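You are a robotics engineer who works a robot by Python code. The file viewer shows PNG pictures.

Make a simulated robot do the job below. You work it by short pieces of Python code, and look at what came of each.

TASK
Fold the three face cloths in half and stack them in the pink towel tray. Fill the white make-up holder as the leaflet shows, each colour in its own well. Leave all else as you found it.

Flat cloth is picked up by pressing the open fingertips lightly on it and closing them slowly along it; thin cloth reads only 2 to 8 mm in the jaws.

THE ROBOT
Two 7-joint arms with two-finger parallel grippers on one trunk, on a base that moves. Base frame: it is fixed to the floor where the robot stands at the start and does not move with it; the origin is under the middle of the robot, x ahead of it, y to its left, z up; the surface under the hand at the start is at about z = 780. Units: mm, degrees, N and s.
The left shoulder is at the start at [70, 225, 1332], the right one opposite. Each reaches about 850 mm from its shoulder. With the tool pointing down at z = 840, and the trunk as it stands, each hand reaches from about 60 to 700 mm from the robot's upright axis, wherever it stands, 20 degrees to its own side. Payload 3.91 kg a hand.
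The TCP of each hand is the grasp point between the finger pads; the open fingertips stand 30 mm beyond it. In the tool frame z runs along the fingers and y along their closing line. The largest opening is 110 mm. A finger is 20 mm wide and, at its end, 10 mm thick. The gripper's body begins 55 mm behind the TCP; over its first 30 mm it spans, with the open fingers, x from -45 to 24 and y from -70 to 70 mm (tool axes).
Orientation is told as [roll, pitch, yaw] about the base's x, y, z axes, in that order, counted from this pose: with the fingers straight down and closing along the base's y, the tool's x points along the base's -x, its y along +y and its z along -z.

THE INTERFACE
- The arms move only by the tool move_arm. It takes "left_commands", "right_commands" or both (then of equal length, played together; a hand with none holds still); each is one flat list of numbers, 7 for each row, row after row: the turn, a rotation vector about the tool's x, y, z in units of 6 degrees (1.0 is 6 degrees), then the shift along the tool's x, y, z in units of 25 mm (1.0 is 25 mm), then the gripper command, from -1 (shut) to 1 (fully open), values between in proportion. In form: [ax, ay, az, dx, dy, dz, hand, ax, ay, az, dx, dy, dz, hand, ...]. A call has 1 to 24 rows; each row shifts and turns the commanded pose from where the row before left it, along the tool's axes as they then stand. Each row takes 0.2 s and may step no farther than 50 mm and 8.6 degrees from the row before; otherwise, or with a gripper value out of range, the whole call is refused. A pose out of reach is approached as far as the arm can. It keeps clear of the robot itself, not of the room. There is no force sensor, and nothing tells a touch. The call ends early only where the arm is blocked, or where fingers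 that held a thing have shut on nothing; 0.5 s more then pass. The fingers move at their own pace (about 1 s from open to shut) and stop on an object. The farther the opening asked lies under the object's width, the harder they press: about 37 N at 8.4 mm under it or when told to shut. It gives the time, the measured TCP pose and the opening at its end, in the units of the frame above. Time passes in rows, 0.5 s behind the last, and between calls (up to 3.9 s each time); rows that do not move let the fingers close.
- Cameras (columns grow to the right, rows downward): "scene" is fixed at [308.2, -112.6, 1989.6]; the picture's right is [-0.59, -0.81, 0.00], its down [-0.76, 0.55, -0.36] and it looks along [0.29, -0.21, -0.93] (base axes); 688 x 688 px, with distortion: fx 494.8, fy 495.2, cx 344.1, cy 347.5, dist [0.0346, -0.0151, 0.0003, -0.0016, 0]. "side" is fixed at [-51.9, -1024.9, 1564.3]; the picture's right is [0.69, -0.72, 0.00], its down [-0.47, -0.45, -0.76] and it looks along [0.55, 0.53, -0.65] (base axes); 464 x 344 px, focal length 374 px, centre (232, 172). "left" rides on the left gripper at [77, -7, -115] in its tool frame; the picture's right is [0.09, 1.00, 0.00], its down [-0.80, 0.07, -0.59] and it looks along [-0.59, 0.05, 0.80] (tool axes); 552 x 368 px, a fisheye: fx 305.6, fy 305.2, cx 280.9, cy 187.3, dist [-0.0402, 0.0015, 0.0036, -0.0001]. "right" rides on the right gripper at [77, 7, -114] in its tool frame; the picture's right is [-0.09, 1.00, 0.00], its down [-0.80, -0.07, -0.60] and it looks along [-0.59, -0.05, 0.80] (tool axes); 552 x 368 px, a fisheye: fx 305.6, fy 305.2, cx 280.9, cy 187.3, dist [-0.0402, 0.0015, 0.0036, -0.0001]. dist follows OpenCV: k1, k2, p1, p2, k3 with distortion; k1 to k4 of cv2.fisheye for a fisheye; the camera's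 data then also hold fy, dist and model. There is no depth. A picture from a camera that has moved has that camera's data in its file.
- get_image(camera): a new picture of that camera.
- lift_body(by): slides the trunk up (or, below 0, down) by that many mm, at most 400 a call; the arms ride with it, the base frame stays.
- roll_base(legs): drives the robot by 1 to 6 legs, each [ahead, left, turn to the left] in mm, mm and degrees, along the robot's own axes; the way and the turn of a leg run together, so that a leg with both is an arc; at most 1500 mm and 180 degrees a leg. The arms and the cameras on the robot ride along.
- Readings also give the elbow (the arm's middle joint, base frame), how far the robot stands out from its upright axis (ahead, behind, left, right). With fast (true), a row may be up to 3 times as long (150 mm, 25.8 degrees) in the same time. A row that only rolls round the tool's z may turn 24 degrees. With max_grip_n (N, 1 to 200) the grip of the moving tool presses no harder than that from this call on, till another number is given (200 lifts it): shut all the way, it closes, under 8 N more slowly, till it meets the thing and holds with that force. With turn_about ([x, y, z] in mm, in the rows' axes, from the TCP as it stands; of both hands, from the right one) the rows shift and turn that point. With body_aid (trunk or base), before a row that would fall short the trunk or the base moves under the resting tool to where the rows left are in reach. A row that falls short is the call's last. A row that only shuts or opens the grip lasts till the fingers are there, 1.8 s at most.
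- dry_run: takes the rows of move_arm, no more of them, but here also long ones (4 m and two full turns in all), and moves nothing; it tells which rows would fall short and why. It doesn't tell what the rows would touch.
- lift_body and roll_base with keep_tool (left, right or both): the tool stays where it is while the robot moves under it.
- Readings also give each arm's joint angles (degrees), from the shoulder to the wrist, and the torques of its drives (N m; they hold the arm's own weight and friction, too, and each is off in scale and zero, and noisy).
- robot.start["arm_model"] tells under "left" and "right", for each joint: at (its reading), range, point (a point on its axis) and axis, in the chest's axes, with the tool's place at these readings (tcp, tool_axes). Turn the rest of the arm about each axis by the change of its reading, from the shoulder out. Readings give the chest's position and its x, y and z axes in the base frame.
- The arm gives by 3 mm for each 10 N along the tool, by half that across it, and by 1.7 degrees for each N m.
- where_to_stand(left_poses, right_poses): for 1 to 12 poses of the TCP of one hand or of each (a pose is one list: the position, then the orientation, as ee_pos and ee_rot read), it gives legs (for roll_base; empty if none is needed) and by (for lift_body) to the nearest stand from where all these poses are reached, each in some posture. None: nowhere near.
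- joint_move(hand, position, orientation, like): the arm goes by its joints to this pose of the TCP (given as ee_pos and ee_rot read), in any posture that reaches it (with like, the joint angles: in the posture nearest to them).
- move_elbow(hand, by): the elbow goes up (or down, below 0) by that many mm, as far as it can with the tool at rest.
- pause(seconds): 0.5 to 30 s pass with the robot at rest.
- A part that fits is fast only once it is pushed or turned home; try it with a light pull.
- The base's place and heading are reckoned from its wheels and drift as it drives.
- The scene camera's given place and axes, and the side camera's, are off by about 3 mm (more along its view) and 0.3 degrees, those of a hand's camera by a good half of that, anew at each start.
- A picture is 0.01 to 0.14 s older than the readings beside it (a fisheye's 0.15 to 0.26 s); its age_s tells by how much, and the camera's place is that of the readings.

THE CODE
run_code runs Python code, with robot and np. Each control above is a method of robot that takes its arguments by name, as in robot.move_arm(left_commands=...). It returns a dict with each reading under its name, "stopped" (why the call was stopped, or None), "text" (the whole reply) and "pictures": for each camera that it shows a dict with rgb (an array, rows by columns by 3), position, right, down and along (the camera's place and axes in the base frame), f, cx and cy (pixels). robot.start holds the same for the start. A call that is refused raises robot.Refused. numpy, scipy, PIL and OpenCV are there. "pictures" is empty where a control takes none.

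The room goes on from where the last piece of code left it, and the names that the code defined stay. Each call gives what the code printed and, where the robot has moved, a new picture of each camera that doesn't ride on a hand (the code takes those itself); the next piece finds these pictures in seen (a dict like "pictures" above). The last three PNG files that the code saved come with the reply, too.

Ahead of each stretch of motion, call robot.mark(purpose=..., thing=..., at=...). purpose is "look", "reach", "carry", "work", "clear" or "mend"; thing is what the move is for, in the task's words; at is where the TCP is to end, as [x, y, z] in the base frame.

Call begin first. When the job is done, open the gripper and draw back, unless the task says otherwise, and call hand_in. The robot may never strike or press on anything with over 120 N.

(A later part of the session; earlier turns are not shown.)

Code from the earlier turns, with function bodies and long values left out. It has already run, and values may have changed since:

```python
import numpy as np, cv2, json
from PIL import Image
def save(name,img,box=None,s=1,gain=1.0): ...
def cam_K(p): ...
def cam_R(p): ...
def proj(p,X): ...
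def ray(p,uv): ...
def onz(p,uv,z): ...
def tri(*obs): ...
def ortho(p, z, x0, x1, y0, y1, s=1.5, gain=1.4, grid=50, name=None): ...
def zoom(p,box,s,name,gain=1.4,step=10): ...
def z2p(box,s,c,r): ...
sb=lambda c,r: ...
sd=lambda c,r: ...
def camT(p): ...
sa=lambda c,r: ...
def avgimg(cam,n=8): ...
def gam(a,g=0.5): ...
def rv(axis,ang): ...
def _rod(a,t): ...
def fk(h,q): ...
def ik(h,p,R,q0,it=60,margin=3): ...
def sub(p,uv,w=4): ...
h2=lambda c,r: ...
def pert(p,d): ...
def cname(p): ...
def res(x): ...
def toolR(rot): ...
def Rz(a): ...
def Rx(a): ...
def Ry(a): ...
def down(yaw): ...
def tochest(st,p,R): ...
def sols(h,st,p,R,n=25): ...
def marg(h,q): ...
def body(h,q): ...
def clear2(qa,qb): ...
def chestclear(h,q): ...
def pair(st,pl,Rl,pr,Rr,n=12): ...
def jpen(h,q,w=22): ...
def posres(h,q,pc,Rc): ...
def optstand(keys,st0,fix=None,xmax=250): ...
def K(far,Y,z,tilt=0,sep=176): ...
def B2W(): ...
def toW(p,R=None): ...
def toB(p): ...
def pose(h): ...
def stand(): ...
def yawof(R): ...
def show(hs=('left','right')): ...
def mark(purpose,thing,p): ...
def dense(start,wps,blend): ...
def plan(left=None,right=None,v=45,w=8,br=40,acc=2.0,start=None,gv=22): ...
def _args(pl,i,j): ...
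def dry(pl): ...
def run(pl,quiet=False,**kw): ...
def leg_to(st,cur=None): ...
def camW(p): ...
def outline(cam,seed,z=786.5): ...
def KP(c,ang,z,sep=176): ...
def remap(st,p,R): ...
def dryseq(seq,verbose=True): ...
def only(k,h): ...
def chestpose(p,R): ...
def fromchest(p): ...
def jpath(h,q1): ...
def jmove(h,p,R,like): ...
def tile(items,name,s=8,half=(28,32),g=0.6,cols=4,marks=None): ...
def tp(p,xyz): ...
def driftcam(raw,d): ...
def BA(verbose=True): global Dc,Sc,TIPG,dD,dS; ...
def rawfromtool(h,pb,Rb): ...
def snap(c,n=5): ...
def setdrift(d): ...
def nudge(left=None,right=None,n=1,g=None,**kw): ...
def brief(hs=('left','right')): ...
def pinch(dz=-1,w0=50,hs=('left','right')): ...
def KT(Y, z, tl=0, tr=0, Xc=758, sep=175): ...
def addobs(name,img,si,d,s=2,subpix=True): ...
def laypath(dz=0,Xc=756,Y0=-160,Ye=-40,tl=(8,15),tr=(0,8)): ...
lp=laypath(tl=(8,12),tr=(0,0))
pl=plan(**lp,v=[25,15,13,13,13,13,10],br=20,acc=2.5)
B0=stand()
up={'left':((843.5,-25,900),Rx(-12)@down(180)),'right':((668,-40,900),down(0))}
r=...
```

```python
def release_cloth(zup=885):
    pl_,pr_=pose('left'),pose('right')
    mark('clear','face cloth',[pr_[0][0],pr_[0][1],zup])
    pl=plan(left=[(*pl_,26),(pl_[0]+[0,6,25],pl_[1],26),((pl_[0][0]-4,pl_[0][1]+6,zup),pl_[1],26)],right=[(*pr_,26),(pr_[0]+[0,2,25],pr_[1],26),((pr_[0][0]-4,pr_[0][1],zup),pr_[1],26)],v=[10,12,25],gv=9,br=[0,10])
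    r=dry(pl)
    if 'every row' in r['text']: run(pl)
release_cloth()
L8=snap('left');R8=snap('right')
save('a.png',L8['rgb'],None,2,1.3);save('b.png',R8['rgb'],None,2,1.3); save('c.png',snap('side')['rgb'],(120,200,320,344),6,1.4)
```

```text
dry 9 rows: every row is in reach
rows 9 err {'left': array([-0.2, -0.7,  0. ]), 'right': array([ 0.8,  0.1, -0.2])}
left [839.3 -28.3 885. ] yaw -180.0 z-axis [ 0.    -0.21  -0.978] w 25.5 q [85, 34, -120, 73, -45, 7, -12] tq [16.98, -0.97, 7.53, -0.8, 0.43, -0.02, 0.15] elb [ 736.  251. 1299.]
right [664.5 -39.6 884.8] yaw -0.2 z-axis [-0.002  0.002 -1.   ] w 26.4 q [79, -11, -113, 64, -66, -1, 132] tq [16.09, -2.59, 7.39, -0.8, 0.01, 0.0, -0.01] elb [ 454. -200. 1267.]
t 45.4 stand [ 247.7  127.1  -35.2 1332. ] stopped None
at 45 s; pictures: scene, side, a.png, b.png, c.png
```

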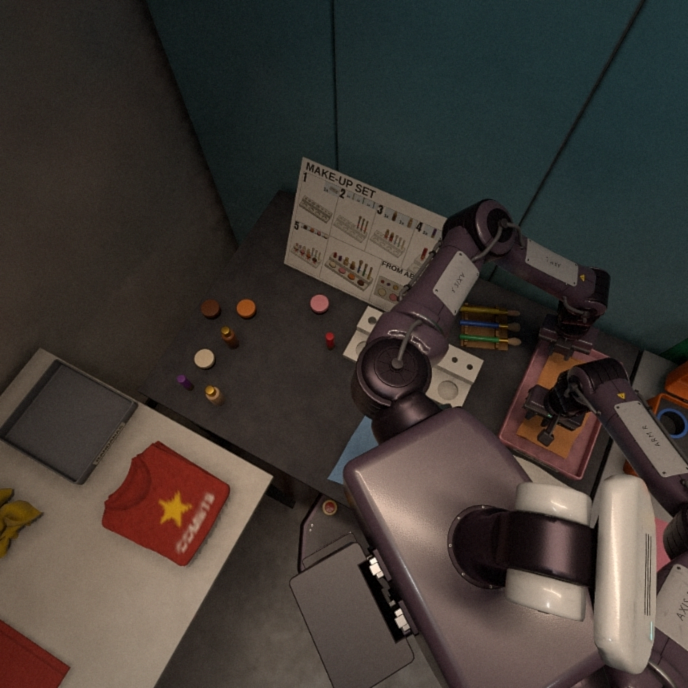

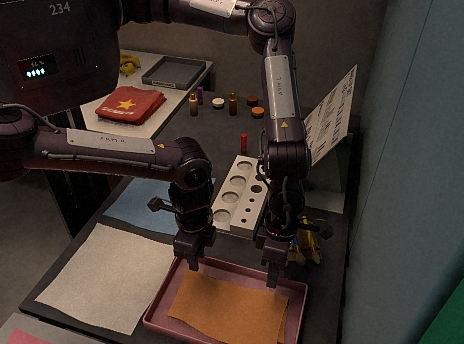

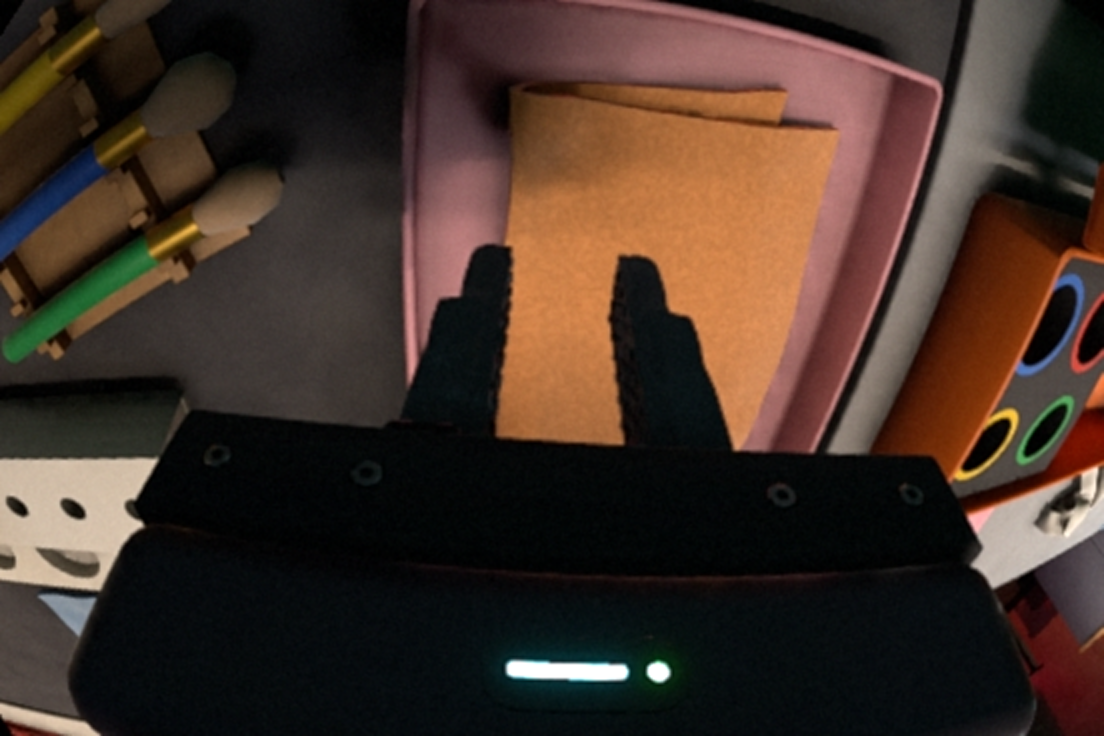

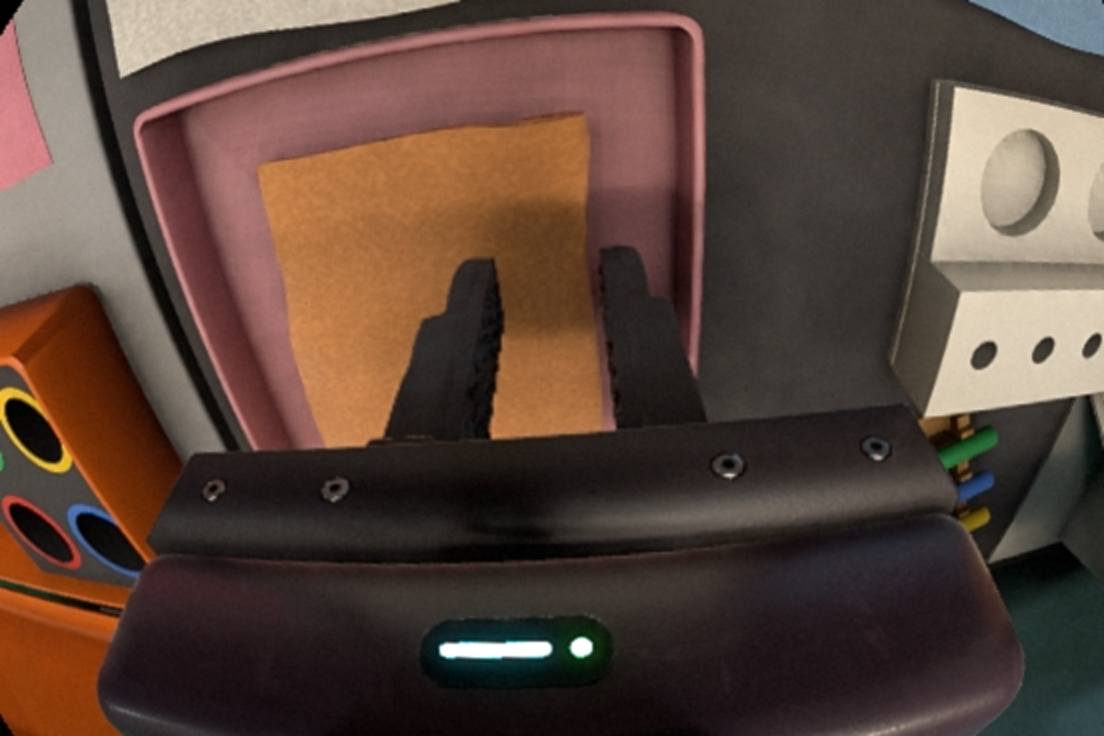

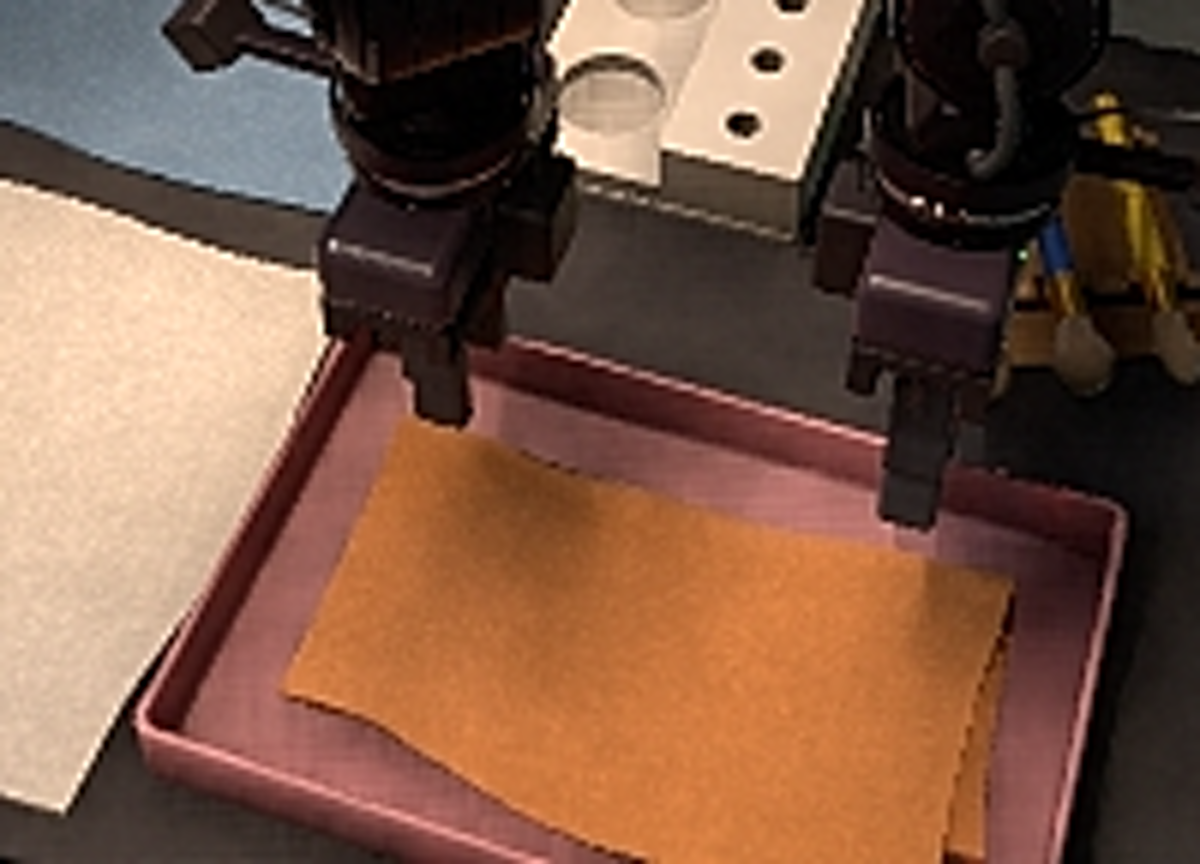

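```python
print('orange top corner',onz(L8,[h2(838,129)],793).round(1),'under',onz(L8,[h2(787,90)],790).round(1),'fold',onz(L8,[h2(510,90)],797).round(1),onz(R8,[h2(586,114)],797).round(1),onz(R8,[h2(257,165)],793).round(1))
def WP(Ks,gs): return {h:[(*k[h],g) for k,g in zip(Ks,gs)] for h in('left','right')}
pl=plan(**WP([KP((600,-70),0,895),KP((470,-88),-1.5,872),KP((457.5,-89),-1.5,840)],[44,50,50]),v=[42,42,20],br=40)
r=dry(pl)
if 'every row' in r['text']:
    mark('reach','white face cloth',(370,-87,814)); run(pl)
    L9=snap('left');R9=snap('right')
    a=ortho(R9,785,300,620,-250,80,2,gain=1.2); b=ortho(L9,785,300,620,-250,80,2,gain=1.2)
    Image.fromarray(np.hstack([a,b])).save('a.png'); save('b.png',L9['rgb'],None,2,1.3);save('c.png',R9['rgb'],None,2,1.3)
```

```text
orange top corner [[ 877.6 -158.9  793. ]] under [[ 889.1 -132.4  790. ]] fold [[879.5 -26.6 797. ]] [[631.3 -24.6 797. ]] [[ 630.8 -148.   793. ]]
dry 11 rows: every row is in reach
rows 11 err {'left': array([0.4, 0.8, 0.4]), 'right': array([ 0.3, -0.1, -1. ])}
left [545.8 -90.5 840.4] yaw 178.6 z-axis [ 0.002  0.002 -1.   ] w 49.8 q [76, 6, -118, 88, -60, -14, 26] tq [14.19, -2.97, 7.4, 1.69, 0.0, 0.02, 0.09] elb [ 683.  118. 1248.]
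right [369.8 -86.8 839. ] yaw -1.6 z-axis [ 0.005  0.002 -1.   ] w 50.4 q [68, 30, -123, 120, -58, -38, 141] tq [9.91, -0.06, 5.39, 3.87, -0.04, 0.01, -0.02] elb [ 301. -349. 1219.]
t 48.8 stand [ 247.7  127.1  -35.2 1331.1] stopped None
at 49 s; pictures: scene, side, a.png, b.png, c.png
```

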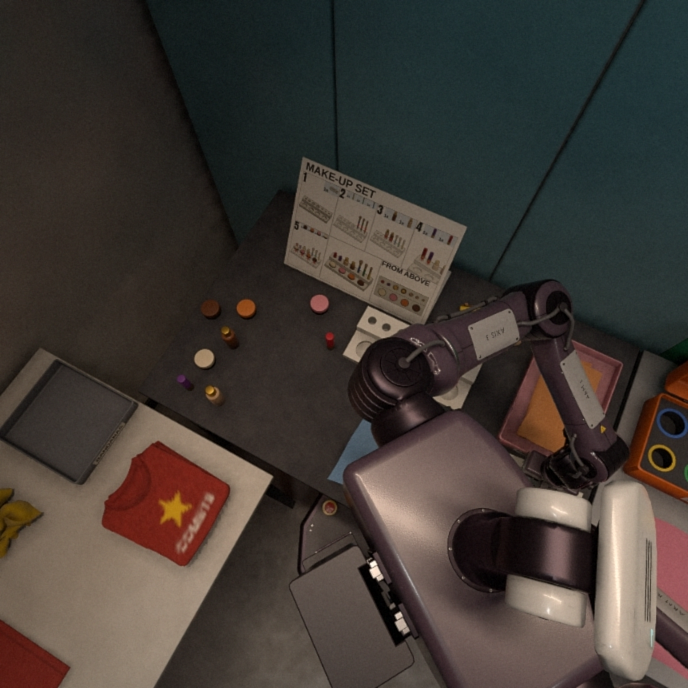

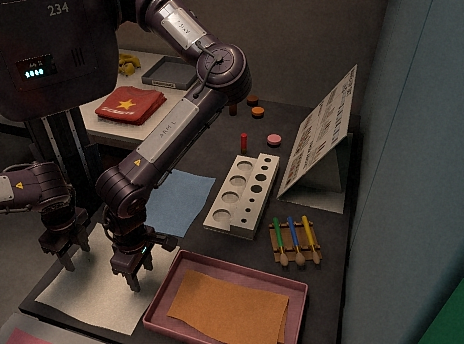

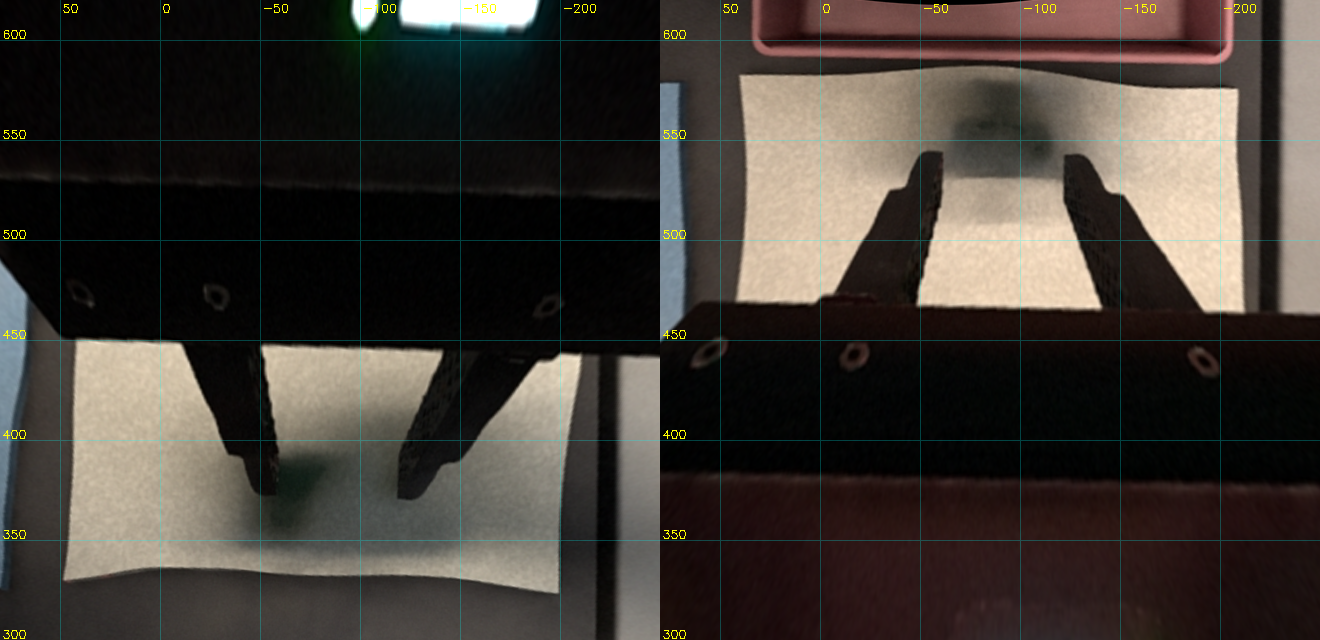

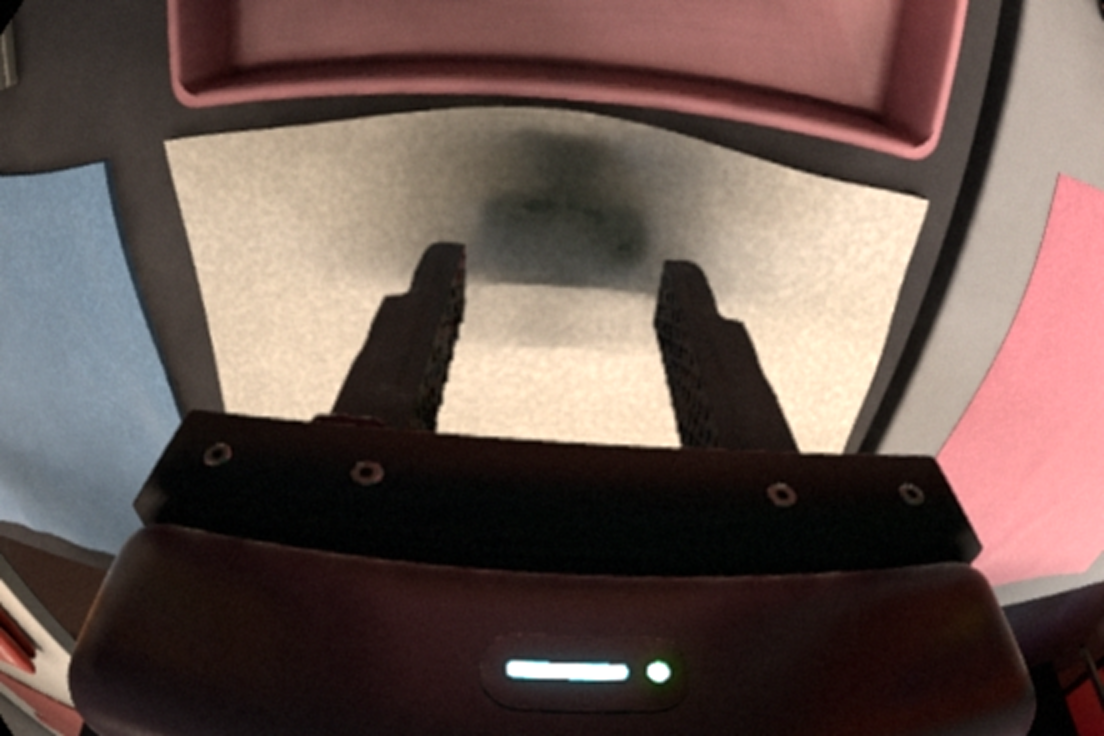

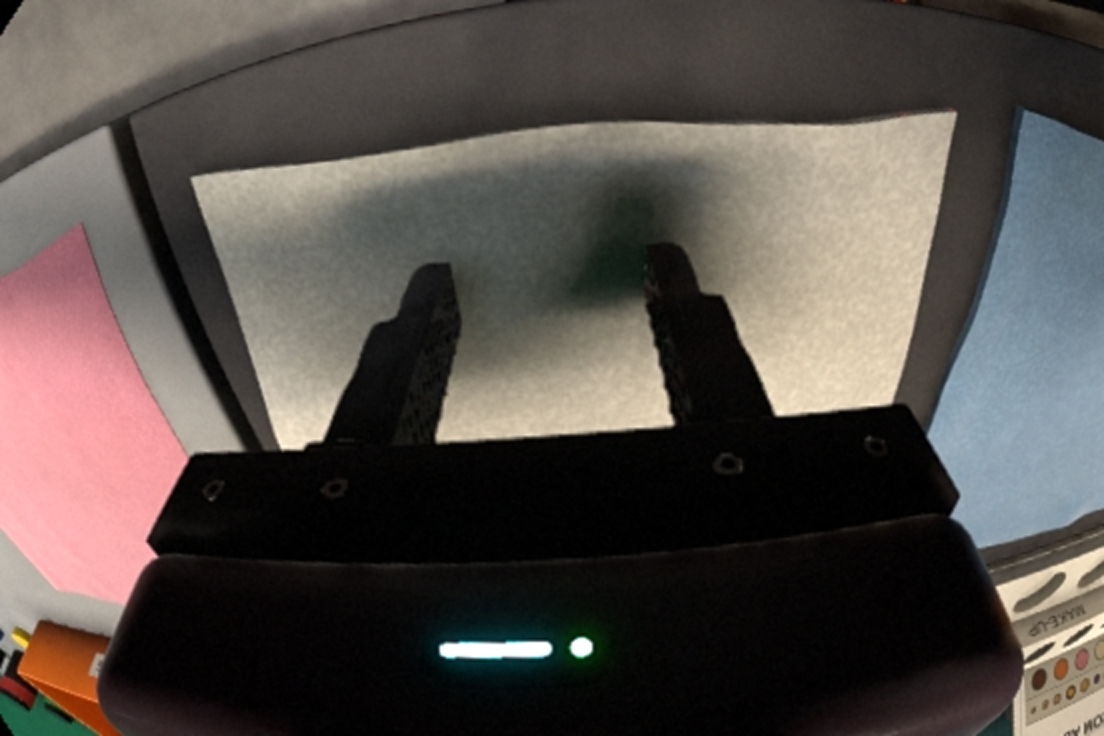

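```python
mark('reach','white face cloth',(370,-85.5,814))
run(plan(left=[((545.5,-92.5,814),down(178),50)],right=[((369.5,-85.5,814),down(-2),50)],v=8)); brief()
mark('work','white face cloth',(370,-85.5,814))
pinch(-1)
L4=snap('left');R4=snap('right')
a=ortho(R4,785,300,620,-250,80,2,gain=1.2); b=ortho(L4,785,300,620,-250,80,2,gain=1.2)
Image.fromarray(np.hstack([a,b])).save('a.png')
```

```text
rows 6 err {'left': array([-0.3, -0.5,  0.4]), 'right': array([ 0. , -0.5,  0.4])}
left [545.2 -93.  814.4] yaw 178.1 z-axis [ 0.002  0.003 -1.   ] w 49.8 q [73, 4, -120, 83, -58, -14, 23] tq [13.41, -2.97, 6.64, 1.43, 0.19, -0.01, 0.06] elb [ 674.  113. 1232.]
right [369.5 -86.  814.4] yaw -1.6 z-axis [-0.004 -0.002 -1.   ] w 50.4 q [65, 29, -124, 115, -55, -39, 137] tq [8.83, -0.58, 4.81, 4.21, 0.09, 0.24, -0.1] elb [ 301. -342. 1206.]
t 50.4 stand [ 247.7  127.1  -35.2 1331.2] stopped None
left [545.2 -93.  814.4] w 49.8 tq [13.4 -3.   6.6  1.4  0.2 -0. ] | right [369.5 -86.  814.4] w 50.4 tq [ 8.8 -0.6  4.8  4.2  0.1  0.2]
None
left [545.1 -93.7 814.3] w 5.7 tq [12.7 -2.6  5.6  1.2 -0.3 -0.1] | right [369.1 -86.1 814.2] w 5.4 tq [ 9.1  0.2  4.4  3.8 -0.2  0.2]
at 59 s; pictures: scene, side, a.png
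```

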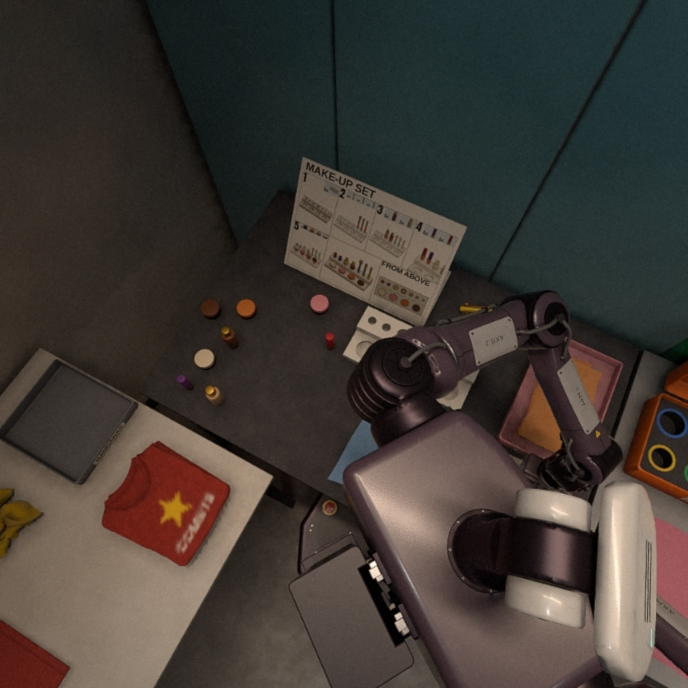

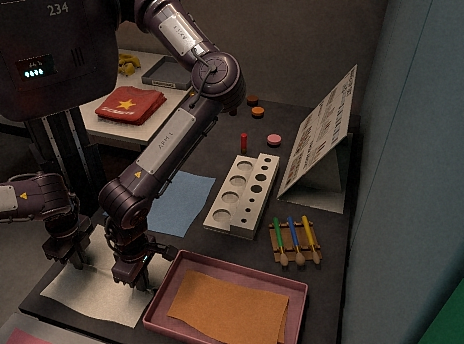

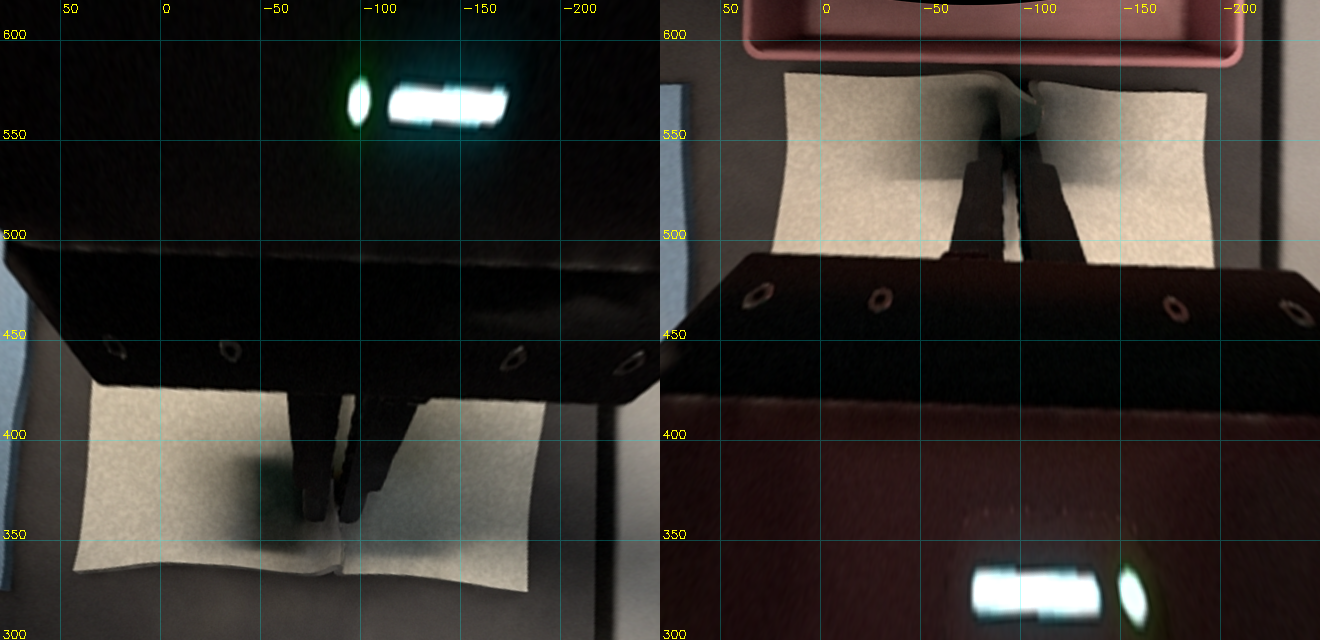

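```python
def shiftK(k,d): return {h:(np.array(k[h][0])+d,k[h][1]) for h in k}
k0={h:pose(h) for h in('left','right')}
Ks=[shiftK(k0,[0,0,120]),shiftK(k0,[22,-6,178]),KT(-150,992,8,0,750)]
pl=plan(**WP(Ks,[0,0,0]),v=[24,24,32],br=[30,25],acc=2.5)
r=dry(pl)
if 'every row' in r['text']:
    mark('carry','white face cloth',(668,-40,834)); run(pl)
    L5=snap('left');R5=snap('right')
    save('a.png',L5['rgb'],None,2,1.3);save('b.png',R5['rgb'],None,2,1.3); save('c.png',snap('side')['rgb'],(120,200,320,344),6,1.4)
```

```text
dry 19 rows: every row is in reach
rows 19 err {'left': array([ 1.7,  0.7, -2.9]), 'right': array([ 1.3,  1. , -2.6])}
left [ 839.2 -145.1  988.8] yaw -180.0 z-axis [-0.002 -0.141 -0.99 ] w 4.5 q [93, 14, -116, 55, -62, 18, -9] tq [20.05, -1.65, 6.35, -3.14, 0.35, -0.07, 0.09] elb [ 710.  145. 1337.]
right [ 663.8 -149.   989.4] yaw -0.1 z-axis [-0.005 -0.002 -1.   ] w 5.4 q [96, 5, -113, 78, -69, 10, 130] tq [17.68, 0.13, 7.59, -2.15, -0.25, 0.18, -0.07] elb [ 422. -275. 1353.]
t 63.7 stand [ 247.7  127.1  -35.2 1329.8] stopped None
at 65 s; pictures: scene, side, a.png, b.png, c.png
```

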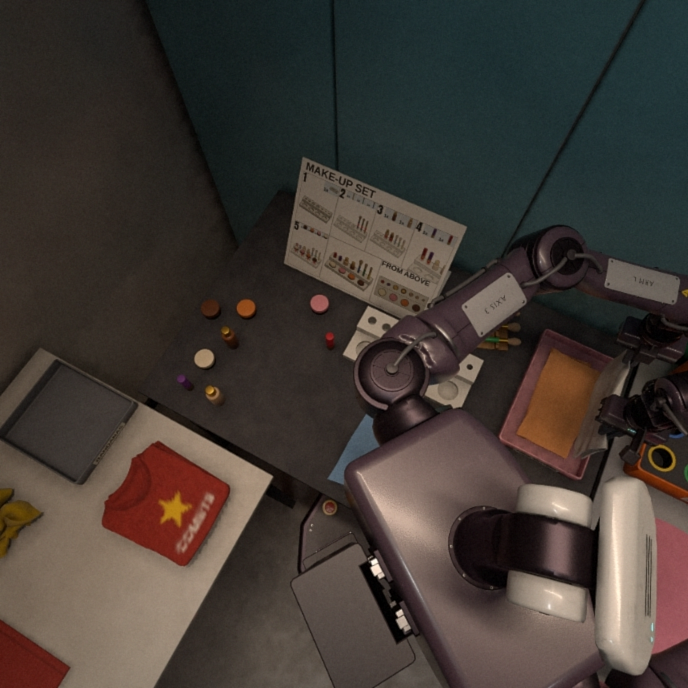

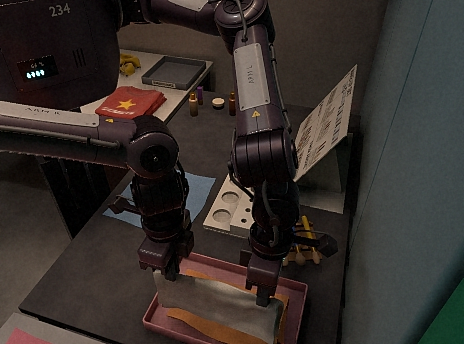

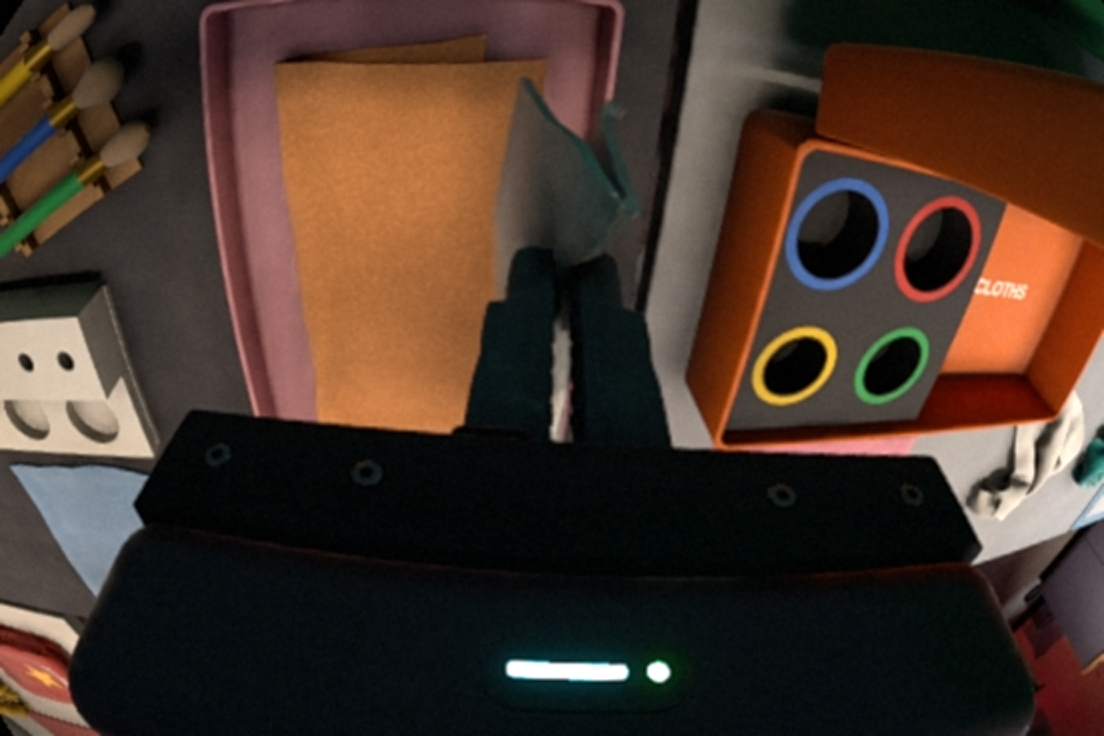

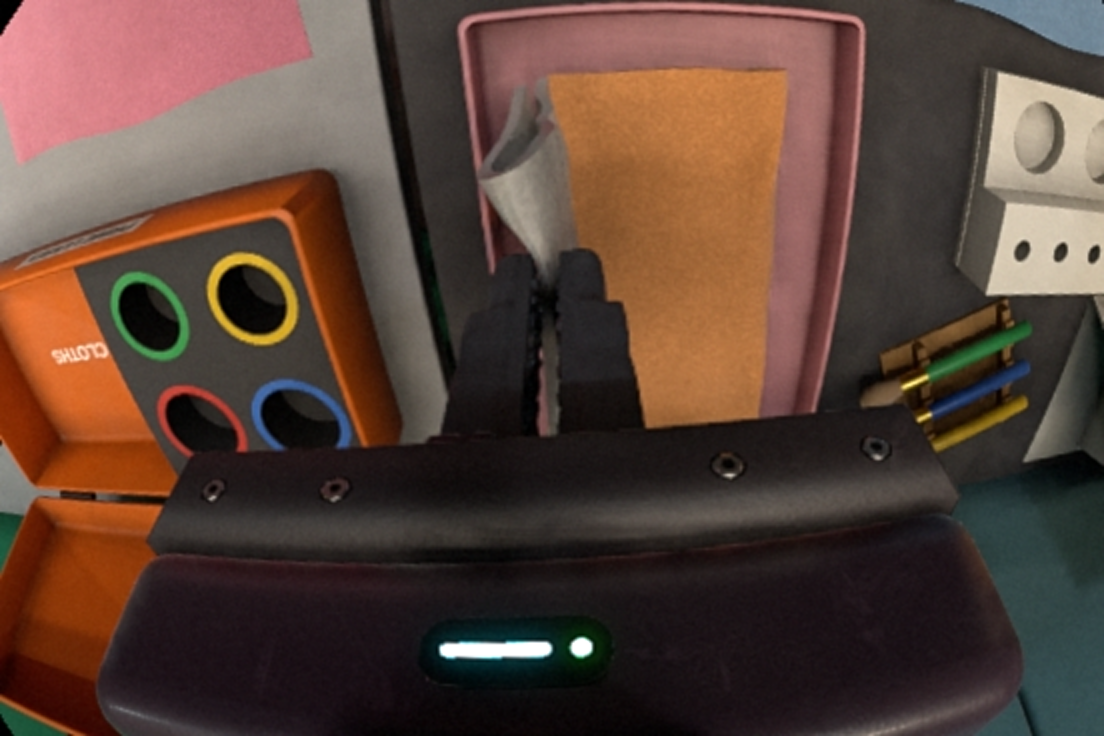

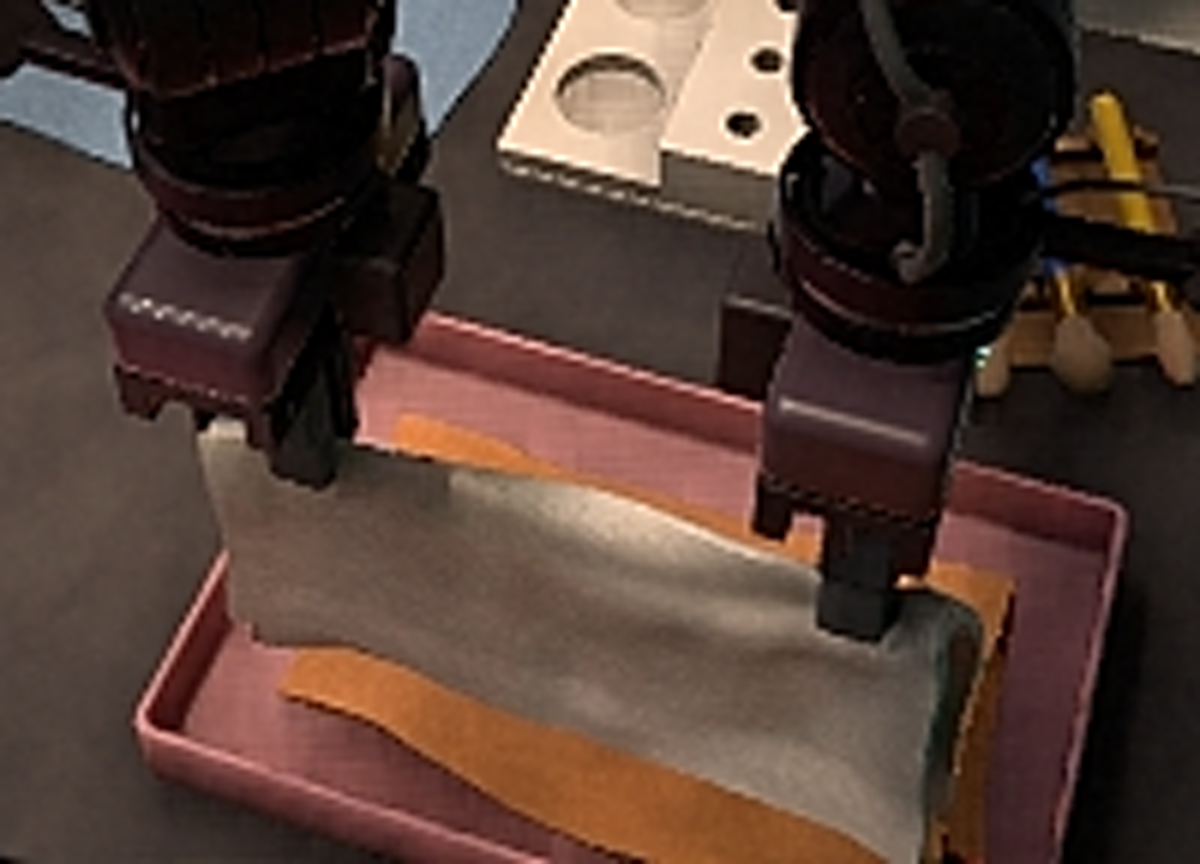

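```python
print('far +Y',onz(L5,[h2(524,80)],848).round(),'far -Y',onz(L5,[h2(612,103)],860).round(),'mid +Y',onz(L5,[h2(497,230)],850).round())
print('near -Y',onz(R5,[h2(520,88)],861).round(),'near +Y',onz(R5,[h2(545,80)],830).round(),onz(R5,[h2(572,200)],838).round())
Dn=snap('side'); Sn=snap('scene')
print(tri((R5,h2(520,88)),(Dn,z2p((120,200),6,255,642))))
save('a.png',Sn['rgb'],(540,330,660,490),7,1.8)
save('b.png',L5['rgb'],(220,20,340,160),7,1.8);save('c.png',R5['rgb'],(220,20,340,160),7,1.5)
```

```text
far +Y [[ 874. -147.  848.]] far -Y [[ 869. -181.  860.]] mid +Y [[ 807. -139.  850.]]
near -Y [[ 625. -158.  861.]] near +Y [[ 627. -149.  830.]] [[ 684. -143.  838.]]
(array([ 630.23973255, -158.22905004,  840.60281166]), [array([2.2, 1.8]), array([-1.1,  0.5])])
at 65 s; pictures: a.png, b.png, c.png
```

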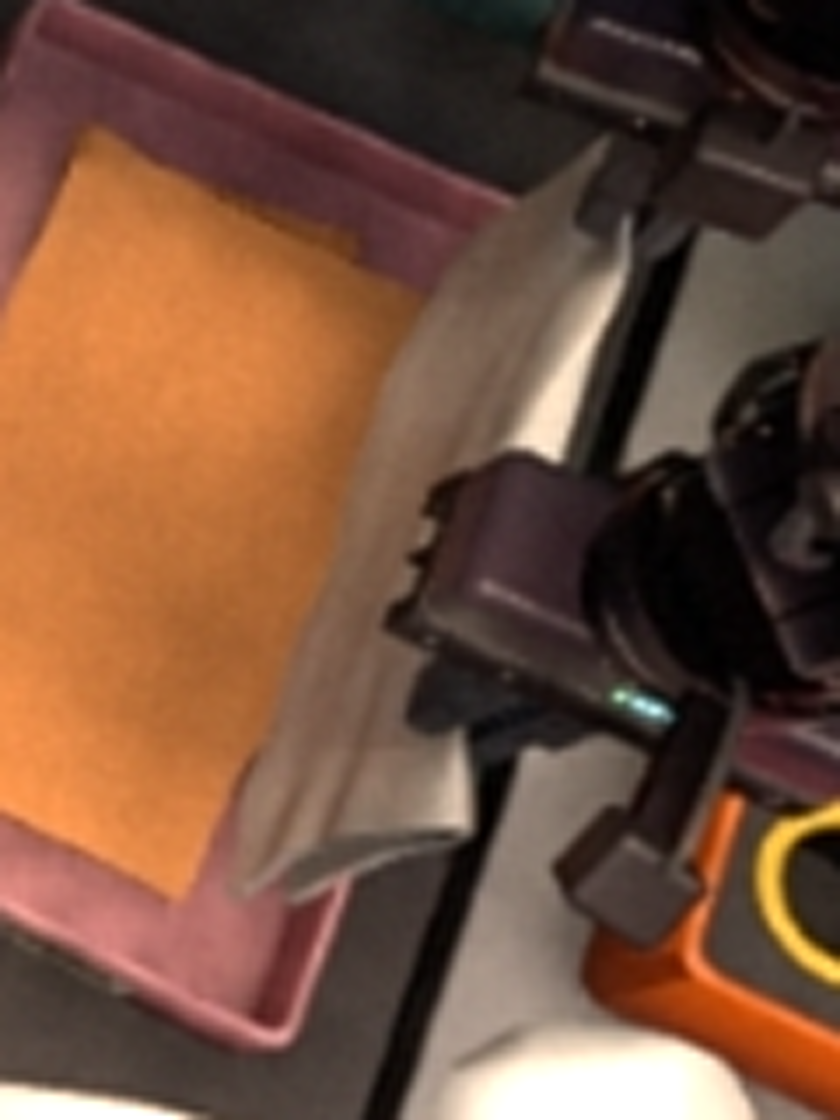

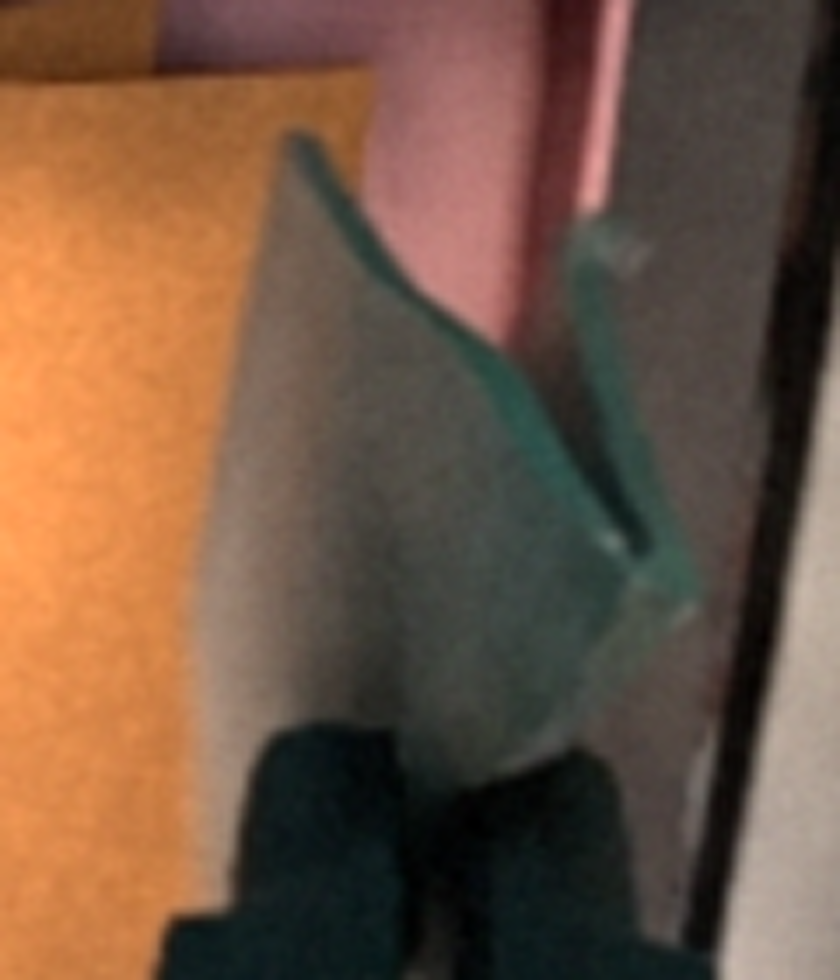

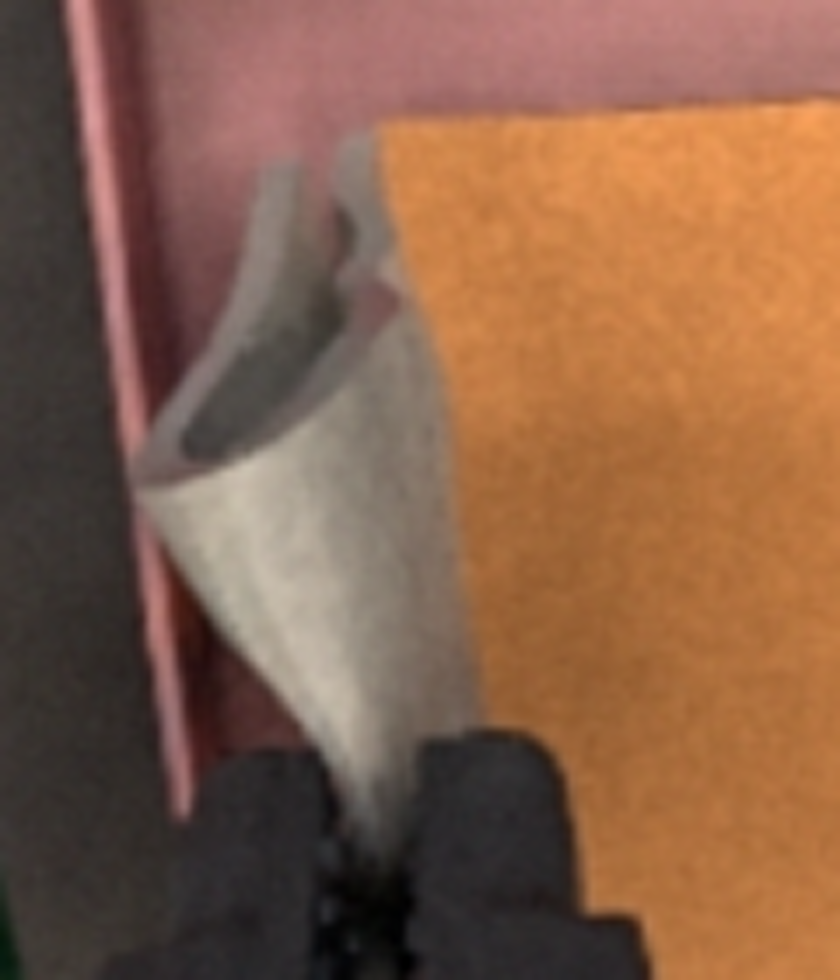

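```python
def lay2(W,Xc=756,tl=(8,12)):
    out={'left':[],'right':[]}
    for yl,zl,yr,zr,f in W:
        out['left'].append((*KT(yl,zl,tl[0]+(tl[1]-tl[0])*f,0,Xc)['left'],0)); out['right'].append((*KT(yr,zr,0,0,Xc)['right'],0))
    return out
lp=lay2([(-154,952,-162,960,0),(-151,934,-158,943,0),(-120,916,-124,923,.25),(-82,886,-84,890,.55),(-52,858,-52,860,.85),(-36,835,-36,835,1)],Xc=756.5)
pl=plan(**lp,v=[15,13,13,13,13,10],br=20,acc=2.5)
r=dry(pl)
if 'every row' in r['text']:
    mark('carry','white face cloth',lp['right'][-1][0]); run(pl)
    L7=snap('left');R7=snap('right')
    save('a.png',L7['rgb'],None,2,1.3);save('b.png',R7['rgb'],None,2,1.3); save('c.png',snap('side')['rgb'],(120,200,320,344),6,1.4)
```

```text
dry 20 rows: every row is in reach
rows 20 err {'left': array([-1. , -0.4, -0.3]), 'right': array([-0.2,  1. ,  0.1])}
left [843.  -30.2 834. ] yaw 179.9 z-axis [-0.002 -0.21  -0.978] w 4.5 q [77, 30, -119, 63, -42, 8, -16] tq [17.07, -0.64, 7.67, -0.68, 0.22, -0.14, -0.02] elb [ 728.  232. 1264.]
right [668.8 -35.  835.1] yaw 0.4 z-axis [ 0.002  0.    -1.   ] w 5.1 q [73, -16, -119, 54, -60, 0, 129] tq [15.07, -3.55, 5.88, -0.98, 0.01, 0.24, -0.06] elb [ 456. -173. 1242.]
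t 69.9 stand [ 247.7  127.1  -35.2 1332.2] stopped None
at 70 s; pictures: scene, side, a.png, b.png, c.png
```

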